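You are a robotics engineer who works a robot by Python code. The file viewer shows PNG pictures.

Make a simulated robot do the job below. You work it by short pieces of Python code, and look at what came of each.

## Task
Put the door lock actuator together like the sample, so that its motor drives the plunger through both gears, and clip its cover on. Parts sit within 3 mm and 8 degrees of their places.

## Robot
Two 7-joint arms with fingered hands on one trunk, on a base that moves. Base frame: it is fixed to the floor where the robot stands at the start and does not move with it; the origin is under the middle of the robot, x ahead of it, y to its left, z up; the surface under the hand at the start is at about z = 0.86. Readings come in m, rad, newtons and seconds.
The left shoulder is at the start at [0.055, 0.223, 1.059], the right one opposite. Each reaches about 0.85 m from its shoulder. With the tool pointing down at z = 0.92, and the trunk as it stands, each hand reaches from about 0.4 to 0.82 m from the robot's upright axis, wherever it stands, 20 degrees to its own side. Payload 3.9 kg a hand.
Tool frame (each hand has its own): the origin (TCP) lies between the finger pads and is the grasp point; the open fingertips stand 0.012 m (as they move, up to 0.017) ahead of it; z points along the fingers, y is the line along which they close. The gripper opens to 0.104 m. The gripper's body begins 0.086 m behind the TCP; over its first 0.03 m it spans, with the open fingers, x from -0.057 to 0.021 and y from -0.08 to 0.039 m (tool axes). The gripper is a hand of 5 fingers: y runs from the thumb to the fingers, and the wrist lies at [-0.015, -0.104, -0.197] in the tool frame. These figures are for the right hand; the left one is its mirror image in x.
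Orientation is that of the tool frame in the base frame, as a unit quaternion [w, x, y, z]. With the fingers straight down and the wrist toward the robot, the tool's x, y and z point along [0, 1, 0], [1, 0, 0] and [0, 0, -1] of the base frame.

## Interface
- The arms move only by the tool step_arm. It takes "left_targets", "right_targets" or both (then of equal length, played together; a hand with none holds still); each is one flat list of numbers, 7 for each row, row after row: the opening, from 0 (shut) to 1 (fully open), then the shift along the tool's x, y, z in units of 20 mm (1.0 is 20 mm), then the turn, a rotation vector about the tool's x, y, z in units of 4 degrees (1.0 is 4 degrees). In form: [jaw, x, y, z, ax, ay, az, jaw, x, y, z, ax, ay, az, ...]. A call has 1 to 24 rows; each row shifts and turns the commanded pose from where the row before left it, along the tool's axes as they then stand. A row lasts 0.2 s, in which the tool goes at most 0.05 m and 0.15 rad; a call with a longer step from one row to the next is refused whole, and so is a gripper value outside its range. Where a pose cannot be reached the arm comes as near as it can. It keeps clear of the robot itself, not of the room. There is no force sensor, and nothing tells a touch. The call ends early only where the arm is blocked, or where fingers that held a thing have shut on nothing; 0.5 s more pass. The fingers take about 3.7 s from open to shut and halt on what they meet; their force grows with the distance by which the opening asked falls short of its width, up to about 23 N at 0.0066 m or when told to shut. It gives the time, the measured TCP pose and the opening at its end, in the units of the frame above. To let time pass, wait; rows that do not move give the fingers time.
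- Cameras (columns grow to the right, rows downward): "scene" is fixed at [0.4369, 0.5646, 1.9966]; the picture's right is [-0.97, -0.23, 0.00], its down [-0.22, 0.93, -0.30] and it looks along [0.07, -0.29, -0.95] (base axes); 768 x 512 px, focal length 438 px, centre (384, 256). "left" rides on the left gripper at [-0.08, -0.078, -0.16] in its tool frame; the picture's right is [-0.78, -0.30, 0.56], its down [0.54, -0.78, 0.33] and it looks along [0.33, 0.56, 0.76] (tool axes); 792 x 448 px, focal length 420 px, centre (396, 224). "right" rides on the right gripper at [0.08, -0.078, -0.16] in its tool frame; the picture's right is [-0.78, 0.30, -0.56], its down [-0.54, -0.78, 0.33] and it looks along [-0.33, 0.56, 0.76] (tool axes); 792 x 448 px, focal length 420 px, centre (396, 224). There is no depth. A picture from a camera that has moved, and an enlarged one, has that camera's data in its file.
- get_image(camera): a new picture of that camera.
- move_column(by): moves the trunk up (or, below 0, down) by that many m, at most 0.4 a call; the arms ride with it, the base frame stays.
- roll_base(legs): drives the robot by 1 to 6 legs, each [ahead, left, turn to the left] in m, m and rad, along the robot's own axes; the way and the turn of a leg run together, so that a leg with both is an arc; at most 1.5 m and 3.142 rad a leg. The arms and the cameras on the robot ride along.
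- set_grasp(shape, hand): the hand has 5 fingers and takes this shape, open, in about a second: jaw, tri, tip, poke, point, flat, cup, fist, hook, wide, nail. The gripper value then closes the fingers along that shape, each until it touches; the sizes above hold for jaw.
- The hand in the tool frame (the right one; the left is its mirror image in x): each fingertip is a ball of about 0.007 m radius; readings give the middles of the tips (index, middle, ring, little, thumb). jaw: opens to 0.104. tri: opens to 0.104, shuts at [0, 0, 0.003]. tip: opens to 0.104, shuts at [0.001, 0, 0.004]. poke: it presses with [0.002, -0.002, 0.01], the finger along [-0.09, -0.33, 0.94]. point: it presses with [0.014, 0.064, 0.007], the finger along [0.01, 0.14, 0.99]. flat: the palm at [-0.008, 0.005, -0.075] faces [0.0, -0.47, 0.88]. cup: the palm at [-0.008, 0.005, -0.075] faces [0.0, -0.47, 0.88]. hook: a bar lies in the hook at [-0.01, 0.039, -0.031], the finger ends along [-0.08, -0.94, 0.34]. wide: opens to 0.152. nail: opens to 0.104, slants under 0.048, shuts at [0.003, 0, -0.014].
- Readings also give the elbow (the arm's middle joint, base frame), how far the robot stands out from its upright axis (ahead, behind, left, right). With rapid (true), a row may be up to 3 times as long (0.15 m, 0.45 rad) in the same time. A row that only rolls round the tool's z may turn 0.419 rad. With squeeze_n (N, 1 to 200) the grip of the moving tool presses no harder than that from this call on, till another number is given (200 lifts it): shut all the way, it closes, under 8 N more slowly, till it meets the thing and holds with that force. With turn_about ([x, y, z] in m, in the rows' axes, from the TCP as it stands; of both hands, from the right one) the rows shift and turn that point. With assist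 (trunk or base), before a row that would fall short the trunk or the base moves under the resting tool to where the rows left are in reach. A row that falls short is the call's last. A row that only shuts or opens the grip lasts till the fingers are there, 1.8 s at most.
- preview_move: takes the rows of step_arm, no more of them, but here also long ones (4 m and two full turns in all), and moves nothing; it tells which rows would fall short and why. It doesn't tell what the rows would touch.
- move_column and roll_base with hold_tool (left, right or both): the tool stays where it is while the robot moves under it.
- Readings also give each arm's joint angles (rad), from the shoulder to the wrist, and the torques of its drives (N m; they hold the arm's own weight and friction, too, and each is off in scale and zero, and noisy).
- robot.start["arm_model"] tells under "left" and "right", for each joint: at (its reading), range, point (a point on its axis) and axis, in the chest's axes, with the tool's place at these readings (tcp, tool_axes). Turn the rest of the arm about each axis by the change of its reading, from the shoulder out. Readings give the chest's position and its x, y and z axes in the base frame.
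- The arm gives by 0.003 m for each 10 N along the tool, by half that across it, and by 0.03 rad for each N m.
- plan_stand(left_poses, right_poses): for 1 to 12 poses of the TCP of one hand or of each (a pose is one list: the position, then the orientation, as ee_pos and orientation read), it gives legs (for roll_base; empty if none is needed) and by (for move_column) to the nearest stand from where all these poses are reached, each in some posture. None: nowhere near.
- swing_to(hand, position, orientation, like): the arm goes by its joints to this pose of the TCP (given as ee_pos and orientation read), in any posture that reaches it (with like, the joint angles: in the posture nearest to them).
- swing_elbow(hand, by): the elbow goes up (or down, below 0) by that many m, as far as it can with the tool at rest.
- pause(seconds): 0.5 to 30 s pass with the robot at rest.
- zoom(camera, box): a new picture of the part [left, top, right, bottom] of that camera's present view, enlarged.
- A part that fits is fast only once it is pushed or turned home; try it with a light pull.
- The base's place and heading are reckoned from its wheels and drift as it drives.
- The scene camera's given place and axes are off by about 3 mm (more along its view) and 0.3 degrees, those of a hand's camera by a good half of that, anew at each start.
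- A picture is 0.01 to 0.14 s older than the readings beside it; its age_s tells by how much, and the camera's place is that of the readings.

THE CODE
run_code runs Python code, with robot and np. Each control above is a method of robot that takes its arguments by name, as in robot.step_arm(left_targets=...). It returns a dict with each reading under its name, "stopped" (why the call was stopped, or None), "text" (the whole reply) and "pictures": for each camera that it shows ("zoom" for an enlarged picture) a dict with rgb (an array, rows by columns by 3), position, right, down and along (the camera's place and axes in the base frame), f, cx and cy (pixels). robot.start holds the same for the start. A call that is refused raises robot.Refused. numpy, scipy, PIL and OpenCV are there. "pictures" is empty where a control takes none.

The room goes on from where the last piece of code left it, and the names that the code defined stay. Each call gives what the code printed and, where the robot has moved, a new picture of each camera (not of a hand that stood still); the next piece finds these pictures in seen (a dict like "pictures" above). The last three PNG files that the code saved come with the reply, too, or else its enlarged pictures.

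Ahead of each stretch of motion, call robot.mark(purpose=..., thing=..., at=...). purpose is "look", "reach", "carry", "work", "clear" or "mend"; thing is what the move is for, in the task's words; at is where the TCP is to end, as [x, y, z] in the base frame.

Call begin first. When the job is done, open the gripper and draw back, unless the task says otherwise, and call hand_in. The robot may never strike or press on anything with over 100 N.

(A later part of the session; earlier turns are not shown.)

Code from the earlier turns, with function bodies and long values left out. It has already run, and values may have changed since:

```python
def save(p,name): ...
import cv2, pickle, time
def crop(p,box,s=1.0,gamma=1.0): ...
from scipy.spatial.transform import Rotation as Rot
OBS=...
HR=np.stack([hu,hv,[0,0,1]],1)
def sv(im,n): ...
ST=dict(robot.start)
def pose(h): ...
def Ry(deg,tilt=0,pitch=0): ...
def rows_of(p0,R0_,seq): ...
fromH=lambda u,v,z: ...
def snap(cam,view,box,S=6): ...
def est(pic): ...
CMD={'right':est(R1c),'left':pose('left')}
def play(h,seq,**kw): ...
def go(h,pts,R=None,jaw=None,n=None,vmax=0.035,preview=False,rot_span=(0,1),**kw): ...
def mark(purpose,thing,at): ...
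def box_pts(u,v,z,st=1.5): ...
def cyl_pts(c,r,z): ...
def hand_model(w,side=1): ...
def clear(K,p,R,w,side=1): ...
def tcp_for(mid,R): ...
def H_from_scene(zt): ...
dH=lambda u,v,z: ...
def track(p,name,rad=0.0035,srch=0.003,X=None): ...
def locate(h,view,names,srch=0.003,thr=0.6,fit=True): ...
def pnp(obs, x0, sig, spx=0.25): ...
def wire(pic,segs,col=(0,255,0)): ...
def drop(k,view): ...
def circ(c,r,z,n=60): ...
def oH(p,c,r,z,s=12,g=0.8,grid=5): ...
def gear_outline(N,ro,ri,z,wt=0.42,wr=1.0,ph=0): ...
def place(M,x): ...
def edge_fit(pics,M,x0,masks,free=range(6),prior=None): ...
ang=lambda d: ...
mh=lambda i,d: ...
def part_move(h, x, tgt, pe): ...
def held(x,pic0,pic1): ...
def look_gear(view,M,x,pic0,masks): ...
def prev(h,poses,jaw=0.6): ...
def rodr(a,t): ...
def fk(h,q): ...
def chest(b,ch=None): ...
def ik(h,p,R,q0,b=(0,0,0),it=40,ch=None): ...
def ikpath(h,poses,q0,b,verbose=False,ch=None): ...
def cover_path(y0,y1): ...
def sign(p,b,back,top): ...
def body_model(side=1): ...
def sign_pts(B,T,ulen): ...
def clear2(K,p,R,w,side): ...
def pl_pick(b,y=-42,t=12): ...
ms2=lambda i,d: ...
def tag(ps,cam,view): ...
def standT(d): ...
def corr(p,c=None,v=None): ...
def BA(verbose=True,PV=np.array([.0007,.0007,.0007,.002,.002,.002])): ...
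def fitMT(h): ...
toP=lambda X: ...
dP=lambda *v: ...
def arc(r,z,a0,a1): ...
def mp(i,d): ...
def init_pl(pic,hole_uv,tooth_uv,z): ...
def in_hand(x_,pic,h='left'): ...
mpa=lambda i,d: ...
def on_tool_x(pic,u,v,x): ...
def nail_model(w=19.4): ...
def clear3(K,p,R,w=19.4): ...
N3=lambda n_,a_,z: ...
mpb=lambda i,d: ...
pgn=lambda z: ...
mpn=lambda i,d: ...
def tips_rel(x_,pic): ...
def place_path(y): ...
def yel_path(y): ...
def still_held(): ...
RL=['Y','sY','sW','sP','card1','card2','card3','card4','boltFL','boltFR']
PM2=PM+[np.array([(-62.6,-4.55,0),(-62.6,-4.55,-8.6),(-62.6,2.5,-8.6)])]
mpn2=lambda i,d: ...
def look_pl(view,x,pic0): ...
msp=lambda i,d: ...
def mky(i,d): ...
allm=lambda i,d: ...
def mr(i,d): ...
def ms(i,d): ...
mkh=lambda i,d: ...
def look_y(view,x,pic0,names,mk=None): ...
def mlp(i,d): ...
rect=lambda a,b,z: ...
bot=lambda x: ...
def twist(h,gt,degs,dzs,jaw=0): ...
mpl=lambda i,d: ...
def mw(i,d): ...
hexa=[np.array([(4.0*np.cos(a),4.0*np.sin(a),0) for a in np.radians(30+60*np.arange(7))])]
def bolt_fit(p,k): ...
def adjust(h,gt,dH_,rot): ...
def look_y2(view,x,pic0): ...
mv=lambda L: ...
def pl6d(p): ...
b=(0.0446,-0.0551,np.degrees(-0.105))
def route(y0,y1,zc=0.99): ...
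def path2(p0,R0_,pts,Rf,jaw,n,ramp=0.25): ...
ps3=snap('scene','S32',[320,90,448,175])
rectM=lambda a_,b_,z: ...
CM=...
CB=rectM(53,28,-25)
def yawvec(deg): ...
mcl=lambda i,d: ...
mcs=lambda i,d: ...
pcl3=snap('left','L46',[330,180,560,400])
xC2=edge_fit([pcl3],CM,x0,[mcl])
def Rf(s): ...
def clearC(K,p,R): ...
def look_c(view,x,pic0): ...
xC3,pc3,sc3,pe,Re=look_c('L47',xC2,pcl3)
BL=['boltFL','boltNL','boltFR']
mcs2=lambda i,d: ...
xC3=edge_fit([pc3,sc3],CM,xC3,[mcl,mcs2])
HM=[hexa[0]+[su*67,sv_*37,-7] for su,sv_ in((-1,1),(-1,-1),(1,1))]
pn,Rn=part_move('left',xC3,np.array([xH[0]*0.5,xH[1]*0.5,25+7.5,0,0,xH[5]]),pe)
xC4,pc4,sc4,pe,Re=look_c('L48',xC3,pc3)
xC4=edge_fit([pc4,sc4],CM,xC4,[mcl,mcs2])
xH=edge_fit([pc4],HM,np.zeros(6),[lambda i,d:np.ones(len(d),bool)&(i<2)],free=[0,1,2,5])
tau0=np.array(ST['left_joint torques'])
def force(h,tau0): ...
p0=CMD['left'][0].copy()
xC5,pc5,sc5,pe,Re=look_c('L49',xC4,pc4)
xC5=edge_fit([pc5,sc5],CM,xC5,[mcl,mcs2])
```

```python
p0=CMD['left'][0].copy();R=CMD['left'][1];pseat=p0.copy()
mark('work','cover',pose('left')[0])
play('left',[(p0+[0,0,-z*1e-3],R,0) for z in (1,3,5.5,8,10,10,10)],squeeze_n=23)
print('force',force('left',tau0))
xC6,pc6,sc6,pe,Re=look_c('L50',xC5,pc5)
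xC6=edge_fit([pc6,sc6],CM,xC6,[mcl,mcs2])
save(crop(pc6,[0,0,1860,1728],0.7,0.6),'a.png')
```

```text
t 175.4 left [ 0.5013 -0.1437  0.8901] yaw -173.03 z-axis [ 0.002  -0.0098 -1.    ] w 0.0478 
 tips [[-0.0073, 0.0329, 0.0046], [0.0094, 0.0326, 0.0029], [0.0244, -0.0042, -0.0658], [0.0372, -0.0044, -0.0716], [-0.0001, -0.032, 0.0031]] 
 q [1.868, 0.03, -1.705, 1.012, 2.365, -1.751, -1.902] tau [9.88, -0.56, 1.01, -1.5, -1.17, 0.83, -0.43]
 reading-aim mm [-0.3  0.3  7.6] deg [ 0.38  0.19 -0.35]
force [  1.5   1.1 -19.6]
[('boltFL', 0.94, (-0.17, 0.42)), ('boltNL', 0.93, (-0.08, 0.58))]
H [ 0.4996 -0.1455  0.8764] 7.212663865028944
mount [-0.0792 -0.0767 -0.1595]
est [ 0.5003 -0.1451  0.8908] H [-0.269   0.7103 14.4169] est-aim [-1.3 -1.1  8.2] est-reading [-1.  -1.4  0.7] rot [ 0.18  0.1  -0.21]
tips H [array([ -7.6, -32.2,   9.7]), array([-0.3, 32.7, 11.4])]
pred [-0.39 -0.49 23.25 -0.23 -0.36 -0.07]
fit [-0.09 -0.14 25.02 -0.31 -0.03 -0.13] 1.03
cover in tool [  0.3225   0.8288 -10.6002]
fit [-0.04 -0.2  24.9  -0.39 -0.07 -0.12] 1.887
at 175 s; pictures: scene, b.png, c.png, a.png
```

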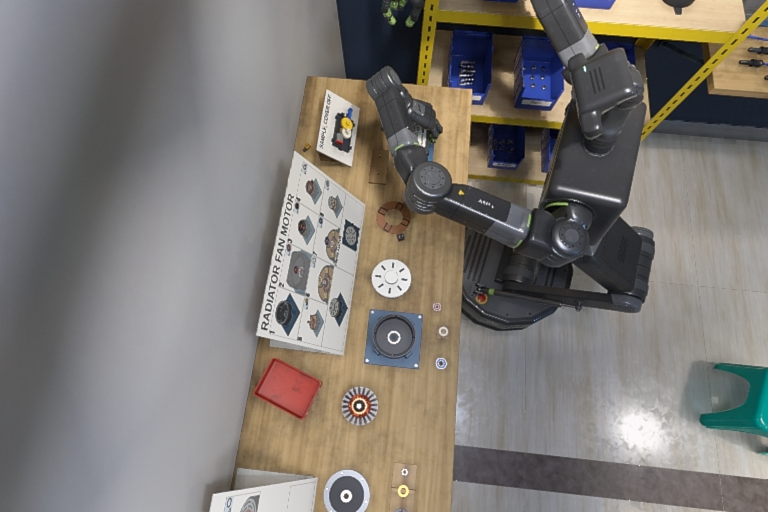

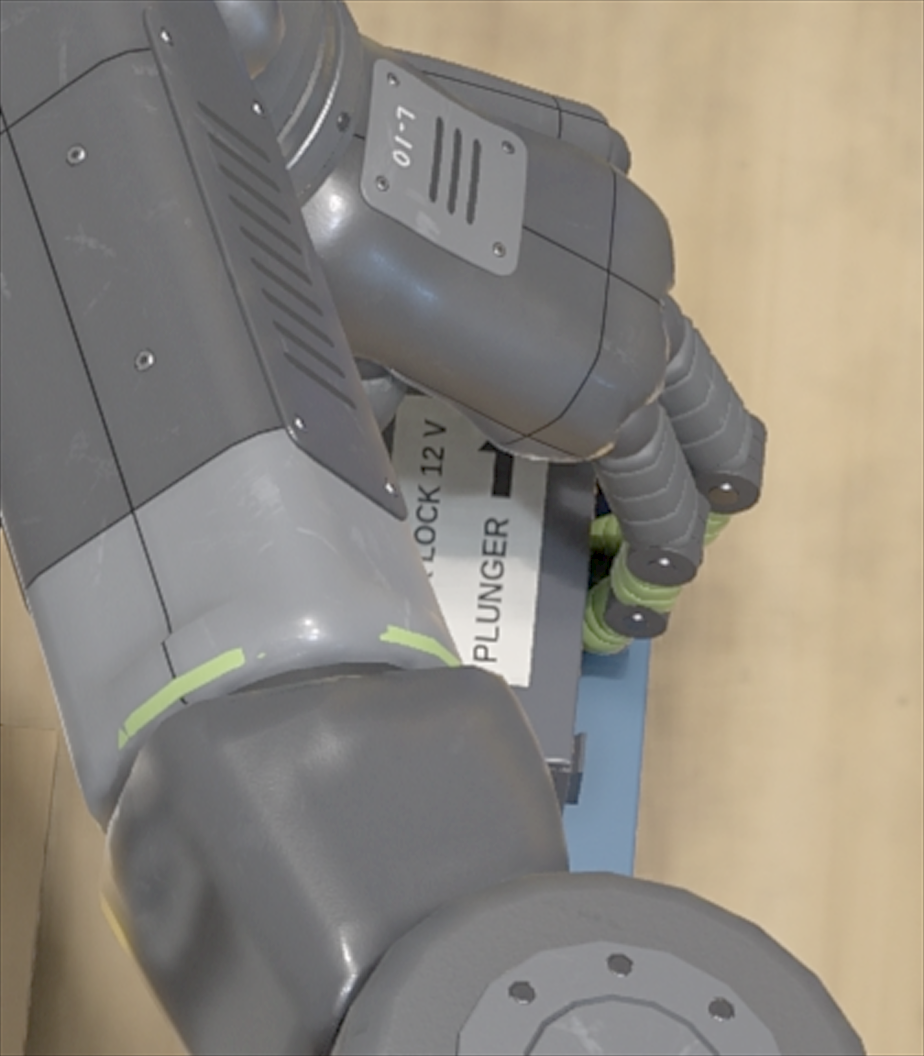

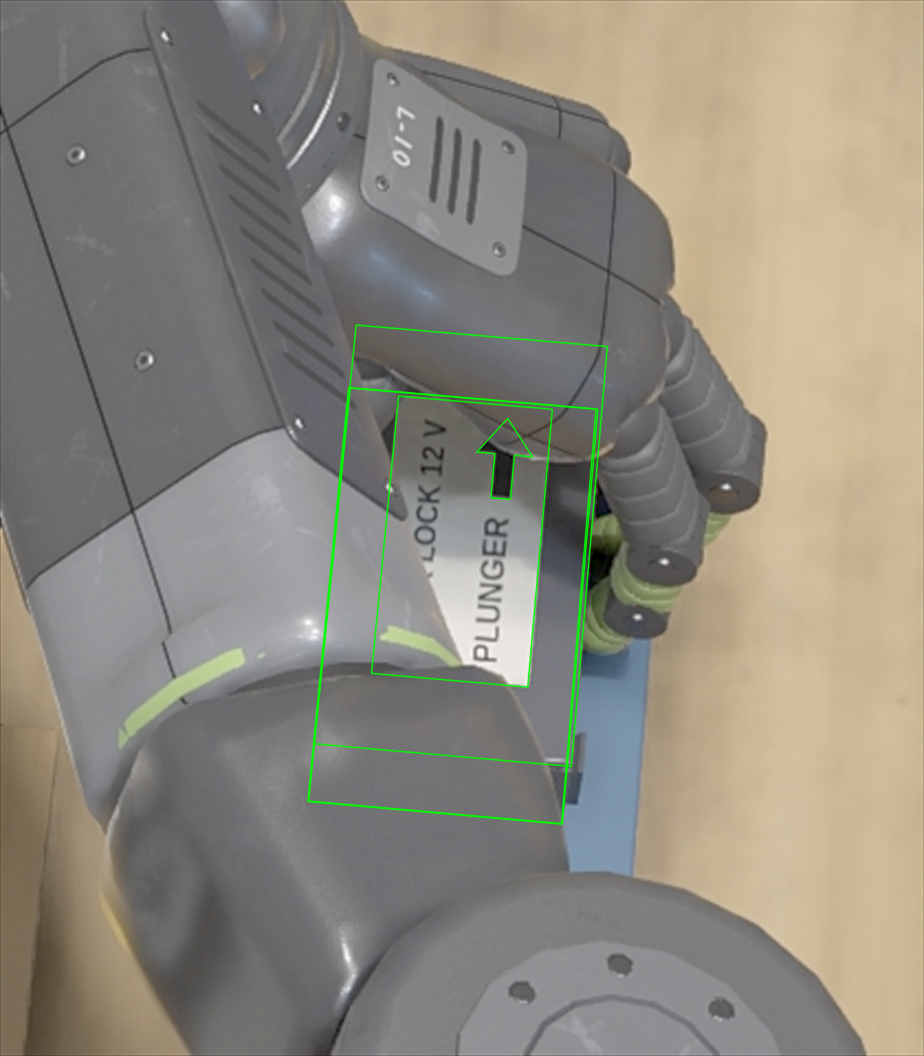

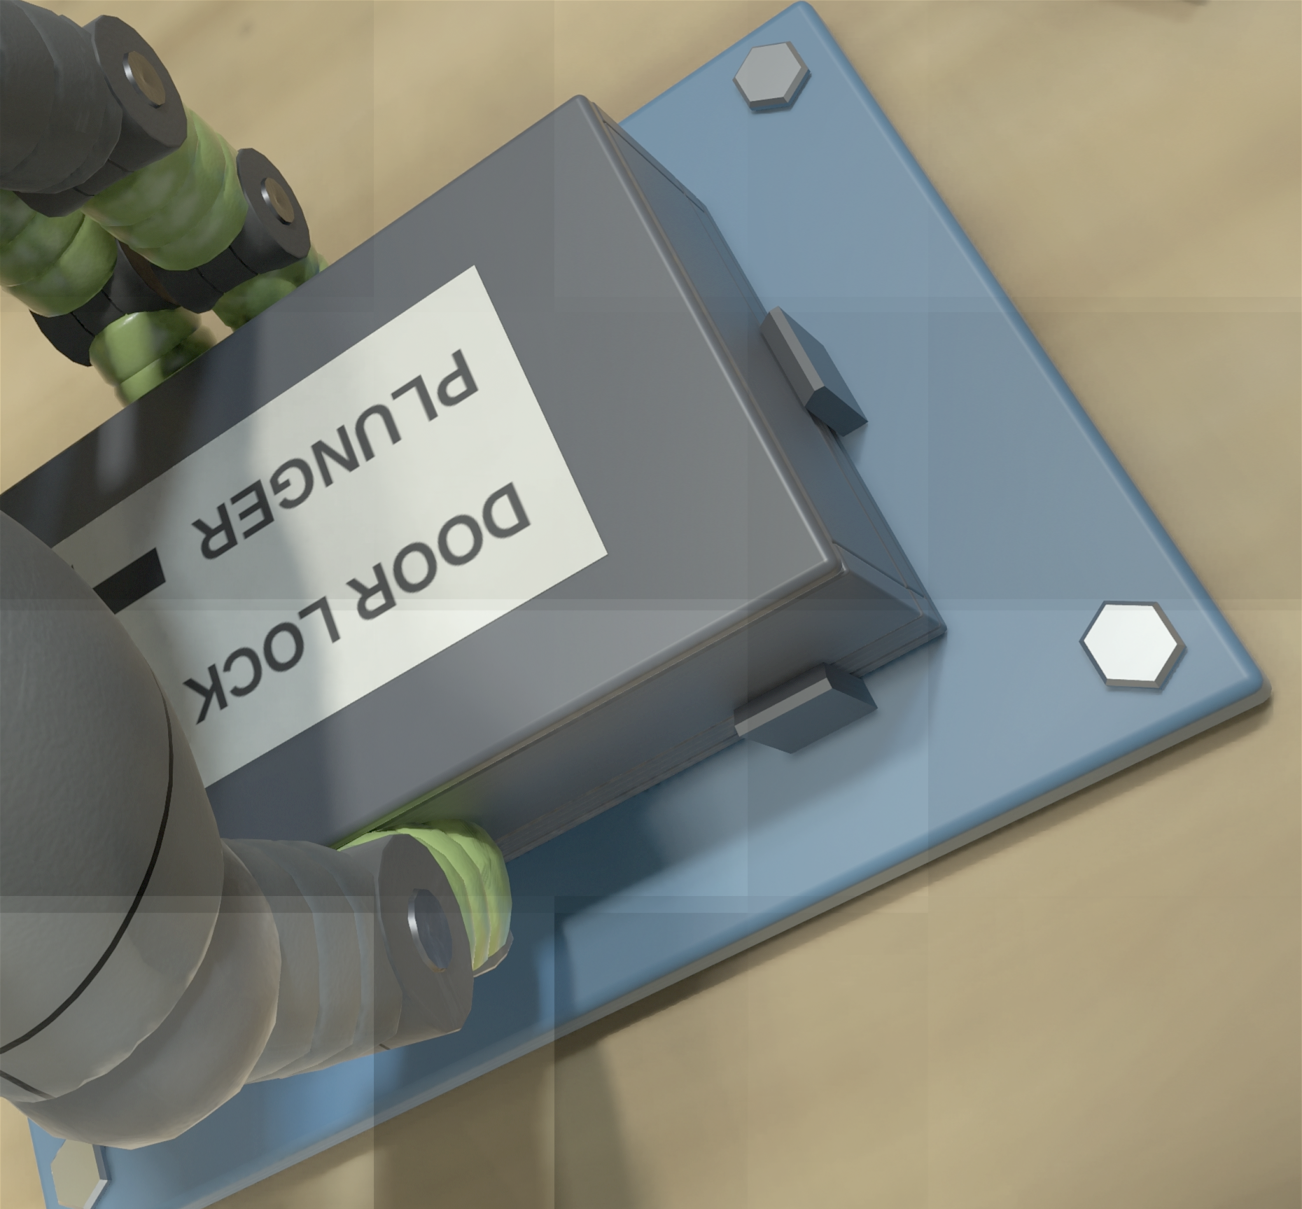

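```python
p0=CMD['left'][0].copy();R=CMD['left'][1]
mark('work','cover',pose('left')[0]+[0,0,0.002])
play('left',[(p0+[0,0,z*1e-3],R,0) for z in (3,7,10.5,12.5,13.5)])
print('force',force('left',tau0))
xC7,pc7,sc7,pe,Re=look_c('L51',xC5,pc5)
xC7=edge_fit([pc7,sc7],CM,xC7,[mcl,mcs2])
sv(np.hstack([crop(p,[1100,750,1400,1050],1.6,0.6)['rgb'] for p in (pc5,pc6,pc7)]),'a.png')
```

```text
t 176.6 left [ 0.5025 -0.1423  0.894 ] yaw -173.11 z-axis [-0.001  -0.0071 -1.    ] w 0.0473 
 tips [[-0.0073, 0.0329, 0.0046], [0.0094, 0.0326, 0.0029], [0.0244, -0.0042, -0.0658], [0.0372, -0.0044, -0.0716], [-0.0001, -0.032, 0.0031]] 
 q [1.869, 0.03, -1.698, 1.018, 2.361, -1.756, -1.894] tau [20.84, 1.64, 7.73, -2.58, 0.66, -0.33, -0.14]
 reading-aim mm [ 0.9  1.7 -2. ] deg [ 0.53  0.36 -0.42]
force [-0.4  2.4  6.9]
[('boltFL', 0.94, (0.33, -0.25)), ('boltNL', 0.94, (0.0, -0.25))]
H [ 0.4997 -0.1455  0.8763] 7.213507643863679
mount [-0.0792 -0.0767 -0.1594]
est [ 0.5008 -0.1452  0.8923] H [-0.1662  1.1689 15.9902] est-aim [-0.8 -1.2 -3.7] est-reading [-1.7 -2.9 -1.7] rot [ 0.66  0.24 -0.25]
tips H [array([ -7.5, -31.7,  11.3]), array([-0.2, 33.2, 12.9])]
pred [-0.23 -0.06 24.74 -0.3   0.13 -0.11]
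fit [ 0.01 -0.03 25.   -0.37  0.12 -0.08] 1.057
cover in tool [ 0.221   1.1906 -9.0105]
fit [ 0.11 -0.17 24.73 -0.57  0.01 -0.04] 1.939
at 177 s; pictures: scene, b.png, c.png, a.png
```

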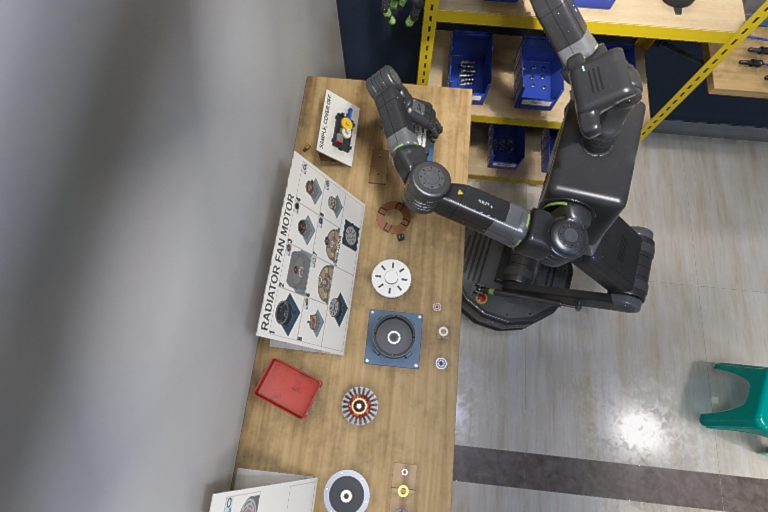

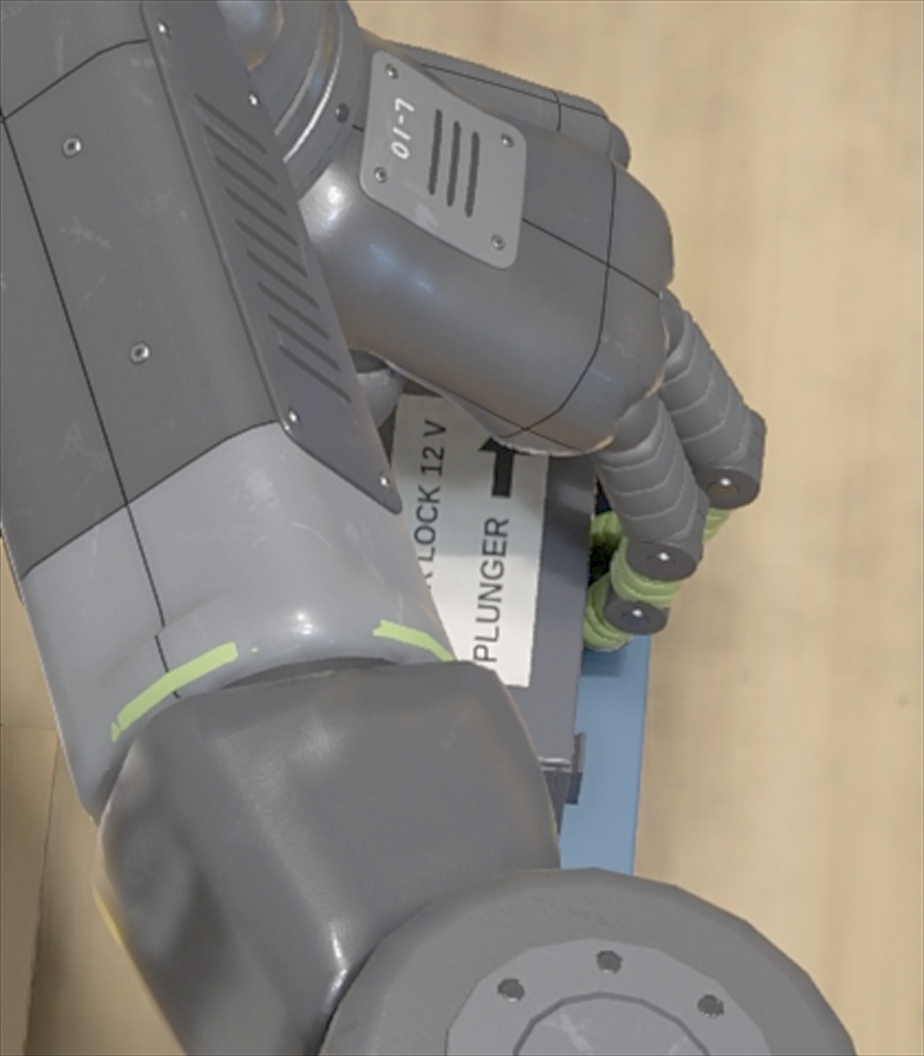

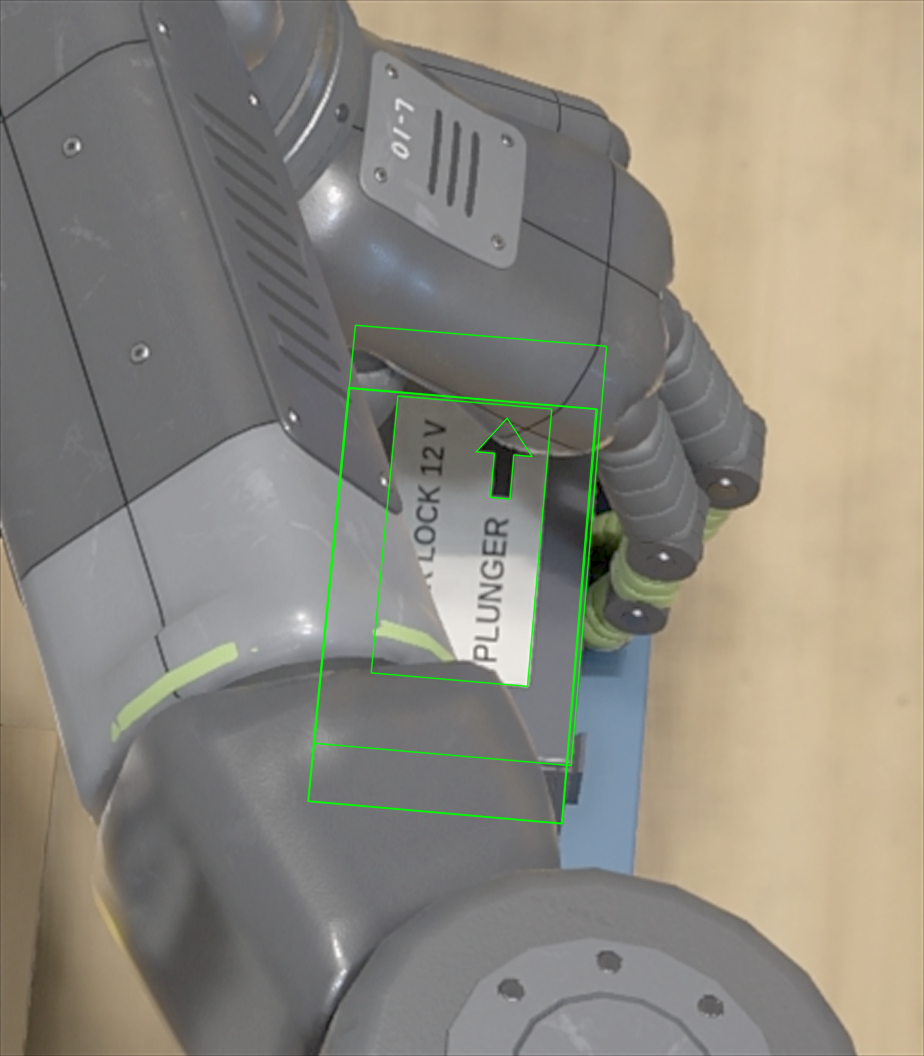

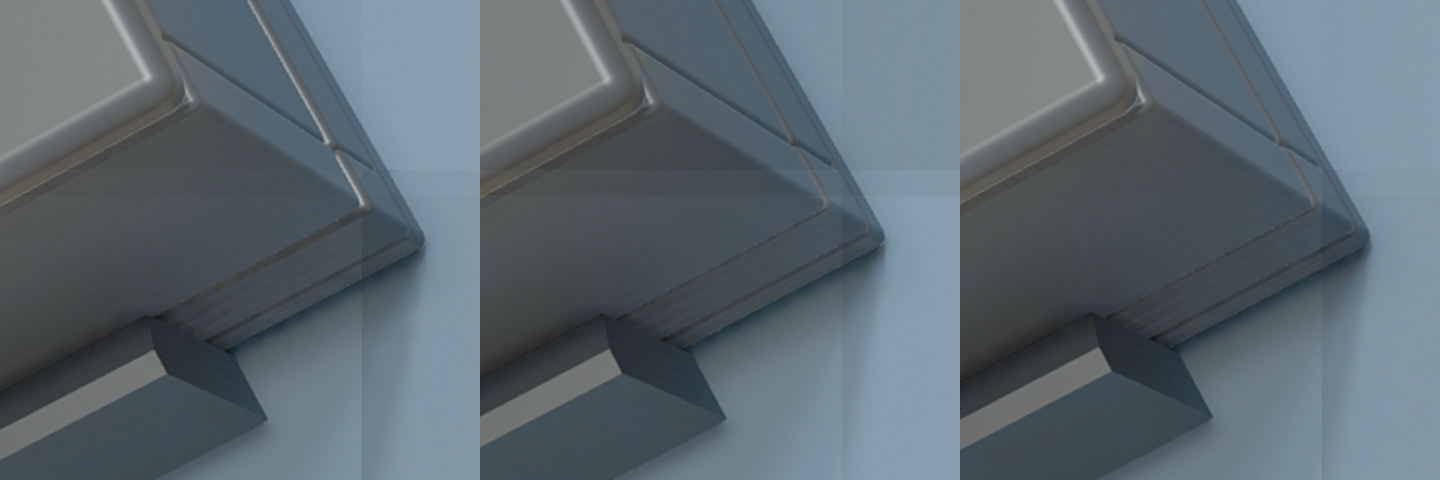

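```python
p0=CMD['left'][0].copy();R=CMD['left'][1]
pend=np.array([0.44,0.15,0.99])
mark('clear','cover',pend)
pn=p0+[0,0,-0.0024]
play('left',[(pn,R,0),(pn,R,0.75)])
p0,R0_=CMD['left'];rv=Rot.from_matrix(R0_.T@Ry(-120)).as_rotvec()
seq=path2(p0,R0_,[p0+[0,0,0.035],p0+[0,0.003,0.068],np.array([0.475,0.0,0.98]),pend],lambda s:R0_@Rot.from_rotvec(rv*np.clip((s-0.14)/0.86,0,1)).as_matrix(),0.75,14,0.33)
P=np.array([s[0] for s in seq]);print(np.linalg.norm(np.diff(np.vstack([p0,P]),axis=0),axis=1).round(3));print(P[:6])
print(np.abs(np.array(rows_of(p0,R0_,seq)).reshape(-1,7)[:,6]).max()*0.0698)
print(robot.preview_move(left_targets=rows_of(p0,R0_,seq))['text'][:200])
```

```text
t 178.4 left [ 0.5039 -0.1431  0.8933] yaw -173.03 z-axis [ 0.002  -0.0098 -1.    ] w 0.0789 
 tips [[-0.0086, 0.0463, 0.0033], [0.0096, 0.0458, 0.0035], [0.0251, -0.0076, -0.0553], [0.0355, -0.0074, -0.0613], [-0.0002, -0.0468, 0.0026]] 
 q [1.868, 0.031, -1.696, 1.014, 2.358, -1.756, -1.894] tau [17.5, 0.4, 6.11, -1.91, 0.71, -0.27, -0.18]
 reading-aim mm [ 2.3  0.9 -0.3] deg [ 0.38  0.19 -0.35]
[0.004 0.012 0.021 0.027 0.037 0.038 0.038 0.038 0.038 0.037 0.029 0.021
 0.012 0.004]
[[ 0.5016 -0.144   0.8978]
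 [ 0.5016 -0.1439  0.9101]
 [ 0.5016 -0.1434  0.9308]
 [ 0.5001 -0.1334  0.9556]
 [ 0.4936 -0.0986  0.9663]
 [ 0.4866 -0.0616  0.9719]]
0.11358376831518792
every row is in reach
left fingertips at the last pose, as now bent (base frame): [[0.411, 0.115, 0.986], [0.426, 0.106, 0.986], [0.467, 0.144, 1.046], [0.477, 0.139, 1.052], [0.465, 0.191, 0.988]]
at 178 s; pictures: scene, left
```

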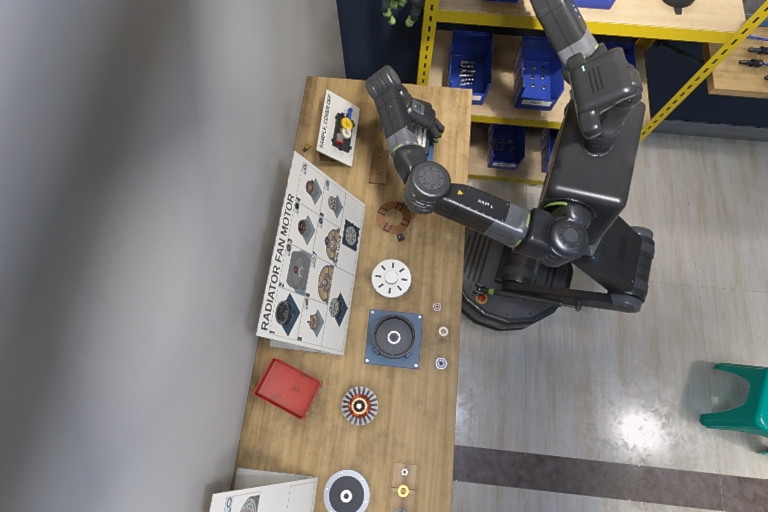

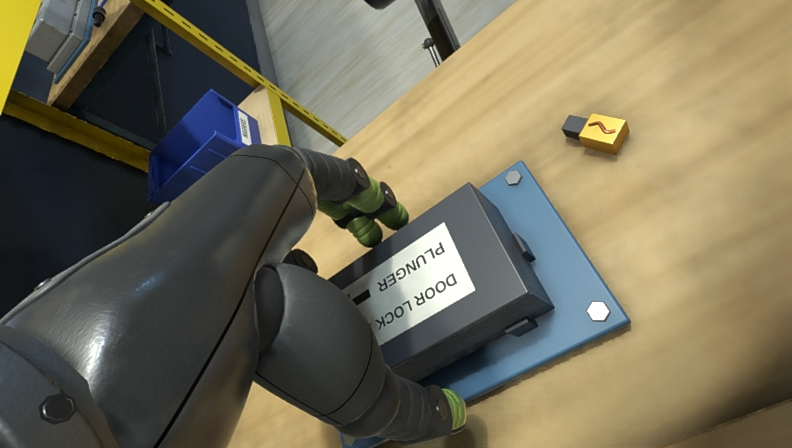

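```python
play('left',seq)
per,Rer=locate('right','R29',[k for k in RL if k!='Y'])
pr4=snap('right','R29',[10,335,208,448]);ps4=snap('scene','S40',[385,100,455,175])
xCf=edge_fit([pr4,ps4],CM,xC7,[lambda i,d:(d[:,0]<25)&(i<2),lambda i,d:np.ones(len(d),bool)&(i<2)])
xPf=edge_fit([ps4],PM2,np.array([81.3,-11.5,3.6,0,0,-0.8]),[lambda i,d:(d[:,0]>-14) if i in(0,1,3,4) else np.zeros(len(d),bool)],free=[0,1])
xPb=edge_fit([ps3],PM2,np.array([81.3,-11.5,3.6,0,0,-0.8]),[lambda i,d:(d[:,0]>-14) if i in(0,1,3,4) else np.zeros(len(d),bool)],free=[0,1])
save(pr4,'a.png');save(crop(ps4,[0,0,420,450],2.2,0.7),'b.png')
g=robot.get_image(camera='scene')['pictures']['scene'];s0=robot.start['pictures']['scene']['rgb']
sv(cv2.resize(np.hstack([s0[:,200:768],g['rgb'][:,200:768]]),None,fx=1.5,fy=1.5,interpolation=cv2.INTER_CUBIC),'c.png')
```

```text
t 182.5 left [0.4419 0.1506 0.9895] yaw -120.13 z-axis [-0.0004  0.0063 -1.    ] w 0.0789 
 tips [[-0.0086, 0.0463, 0.0033], [0.0096, 0.0458, 0.0035], [0.0251, -0.0076, -0.0553], [0.0355, -0.0074, -0.0613], [-0.0002, -0.0468, 0.0026]] 
 q [2.185, 1.148, -1.705, 1.852, 2.435, -1.573, -1.199] tau [10.28, -4.45, 6.75, -2.38, 0.7, 0.26, -0.17]
 reading-aim mm [ 1.9  0.6 -0.5] deg [ 0.36  0.02 -0.13]
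[('sY', 0.99, (0.08, -0.5)), ('sW', 0.97, (0.17, -0.25)), ('sP', 0.98, (0.08, -0.25)), ('card1', 0.99, (0.33, -0.0)), ('card2', 0.99, (0.17, -0.08)), ('card3', 0.98, (0.08, -0.25)), ('card4', 0.98, (0.33, -0.0)), ('boltFL', 0.94, (0.0, 0.08)), ('boltFR', 0.96, (-0.08, 0.17))]
H [ 0.4997 -0.1455  0.8763] 7.219326509437579
mount [ 0.0801 -0.0766 -0.1594]
est [ 0.583  -0.2115  1.2291] H [ 75.9748  74.3269 352.749 ] est-aim [-0.4 -3.4 -0.6] est-reading [-2.5 -2.1 -0.9] rot [ 0.19 -0.03 -0.02]
tips H [array([ 76.4,  93. , 347.9]), array([ 75.3,  54.4, 349.7])]
fit [-0.08 -0.08 25.6   0.19 -0.37 -0.1 ] 2.317
fit [ 81.24 -11.83   3.6    0.     0.    -0.8 ] 0.899
fit [ 81.2  -11.82   3.6    0.     0.    -0.8 ] 0.91
at 183 s; pictures: scene, left, a.png, b.png, c.png
```

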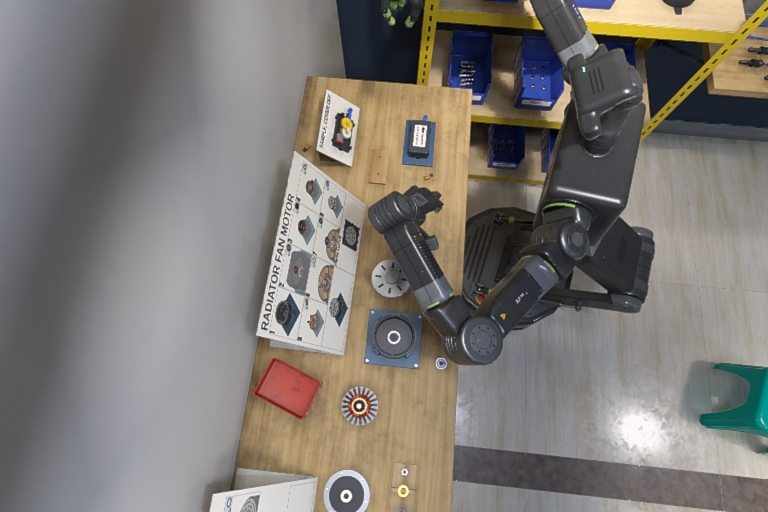

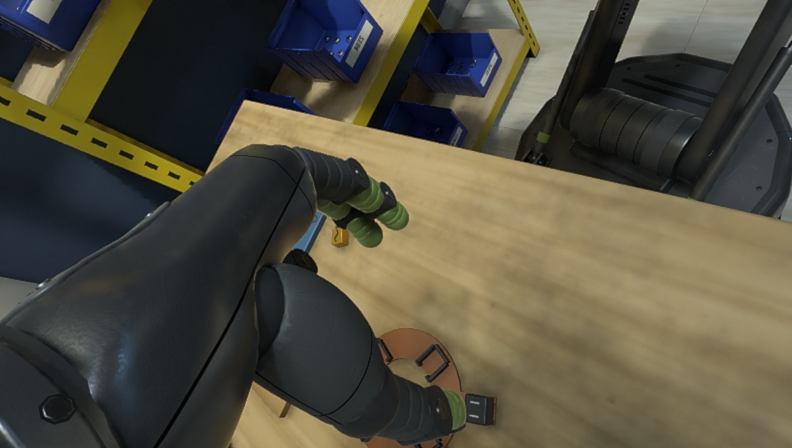

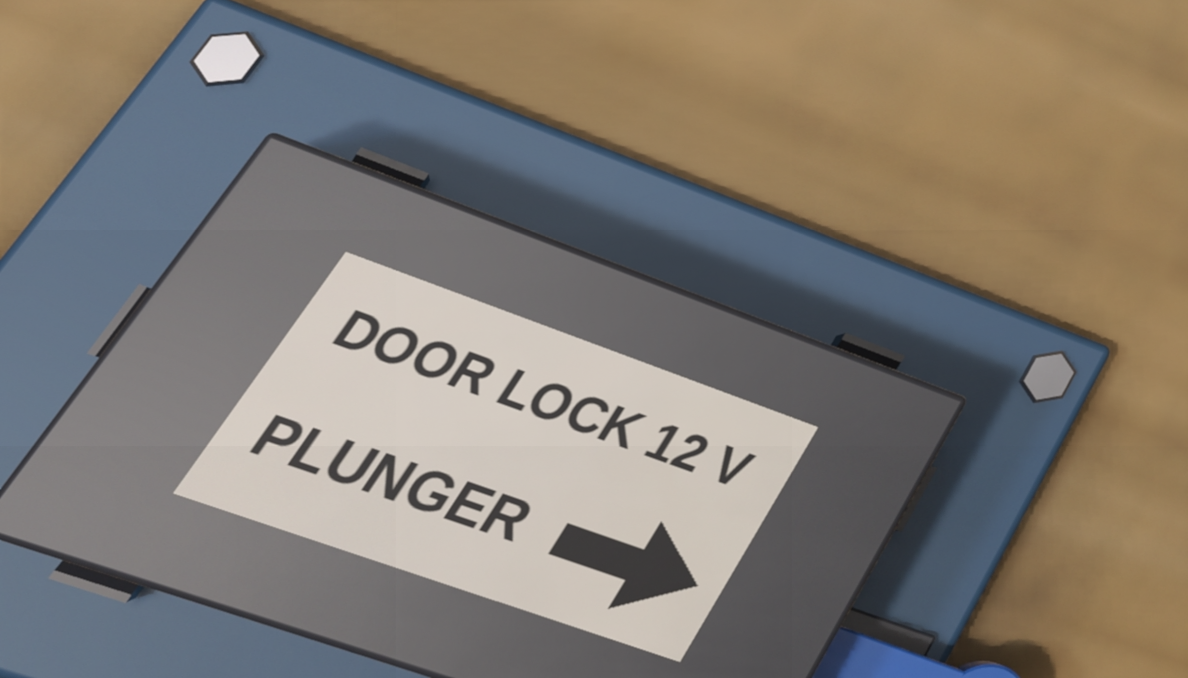

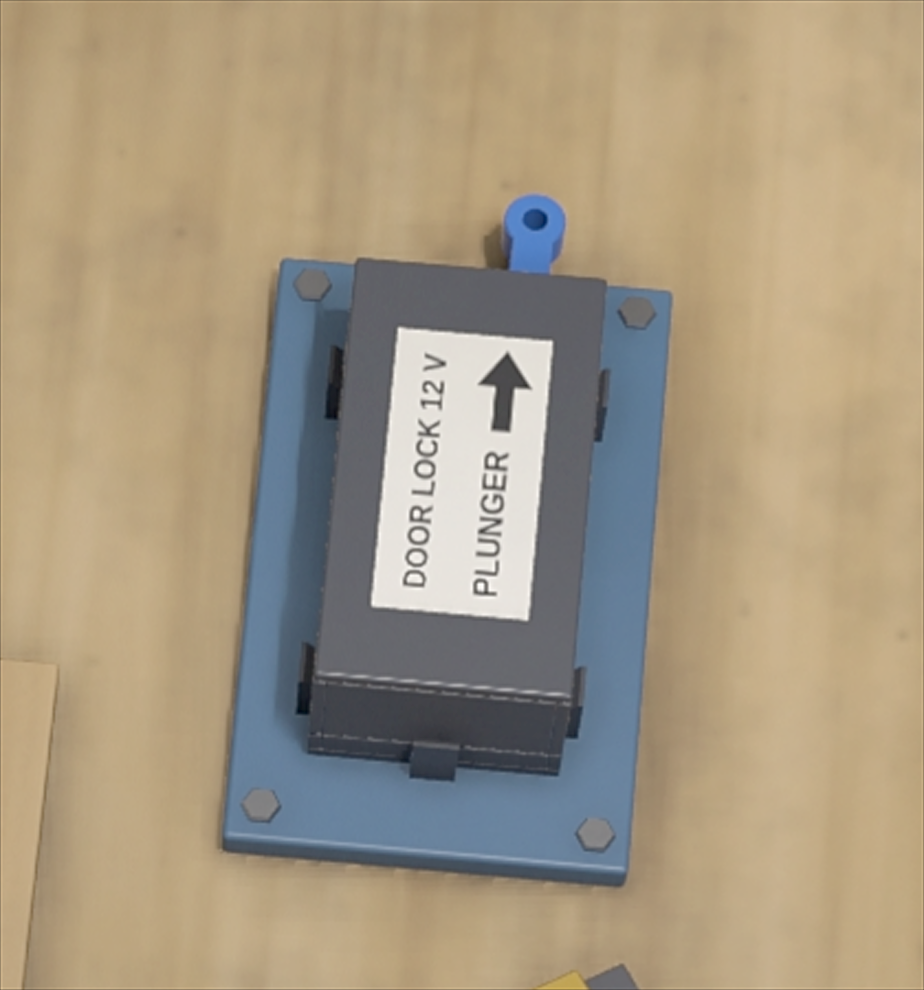

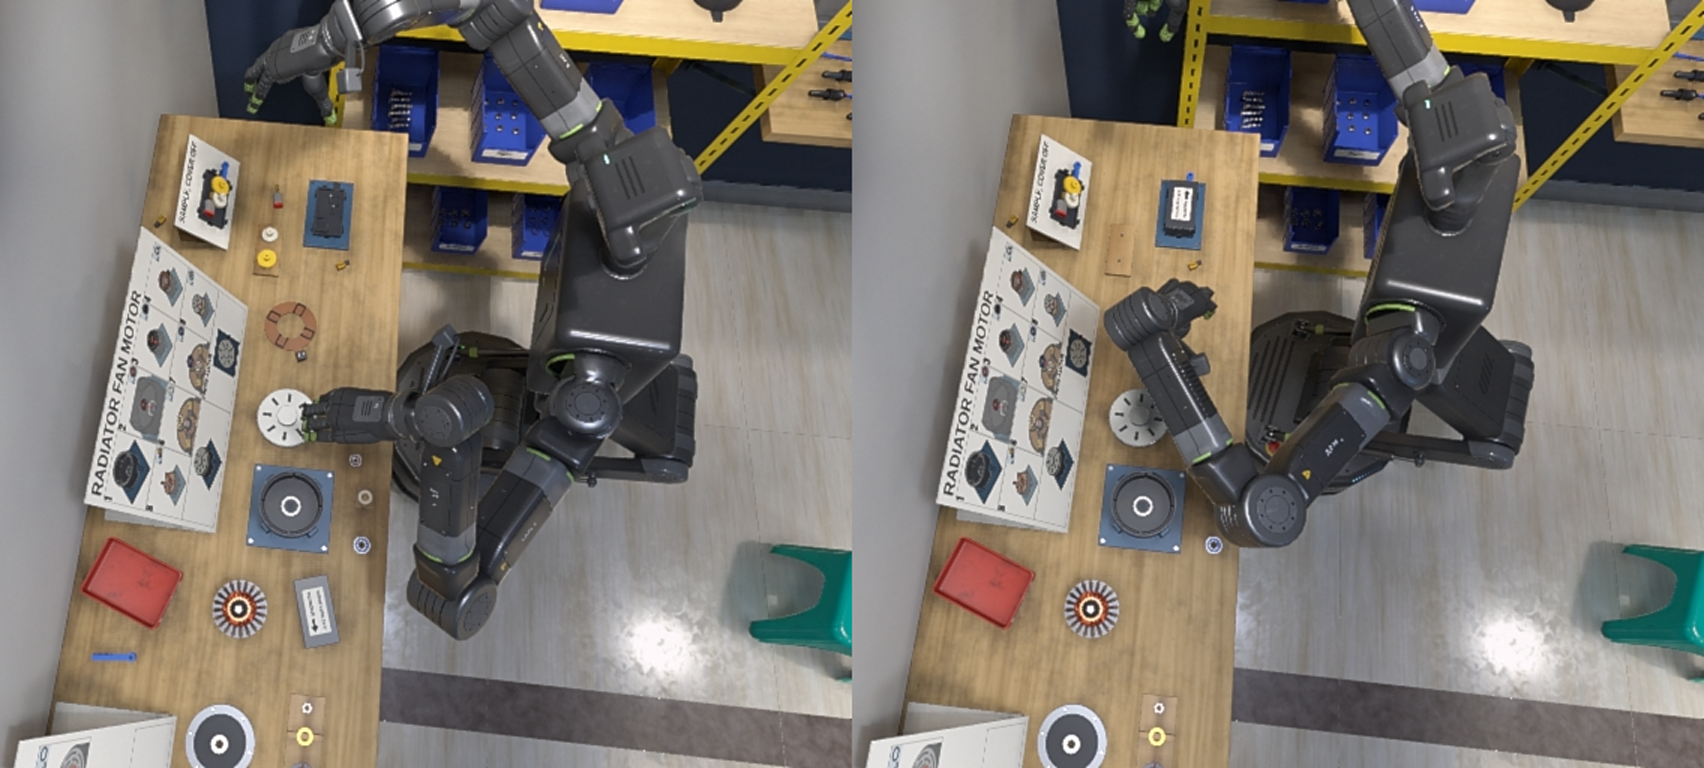

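```python
m_=lambda i,d:((d[:,0]<-34)&(d[:,1]<-12))|((d[:,0]>34)&(d[:,1]>8)) if i==0 else ((d[:,0]<12) if i==1 else np.zeros(len(d),bool))
for n_,p in (('set down',sc5),('pressed',sc6),('pulled',sc7),('now',ps4)):
    print(n_,end=' ');edge_fit([p],CM,np.array([0,-0.15,25.2,0,0,-0.05]),[m_],free=[2])
```

```text
set down fit [ 0.   -0.15 26.68  0.    0.   -0.05] 0.933
pressed fit [ 0.   -0.15 25.61  0.    0.   -0.05] 0.871
pulled fit [ 0.   -0.15 25.55  0.    0.   -0.05] 0.931
now fit [ 0.   -0.15 25.66  0.    0.   -0.05] 1.289
at 183 s; pictures: none, as the robot has not moved
```

Request:
hand_in()

```text
Handed in.
```

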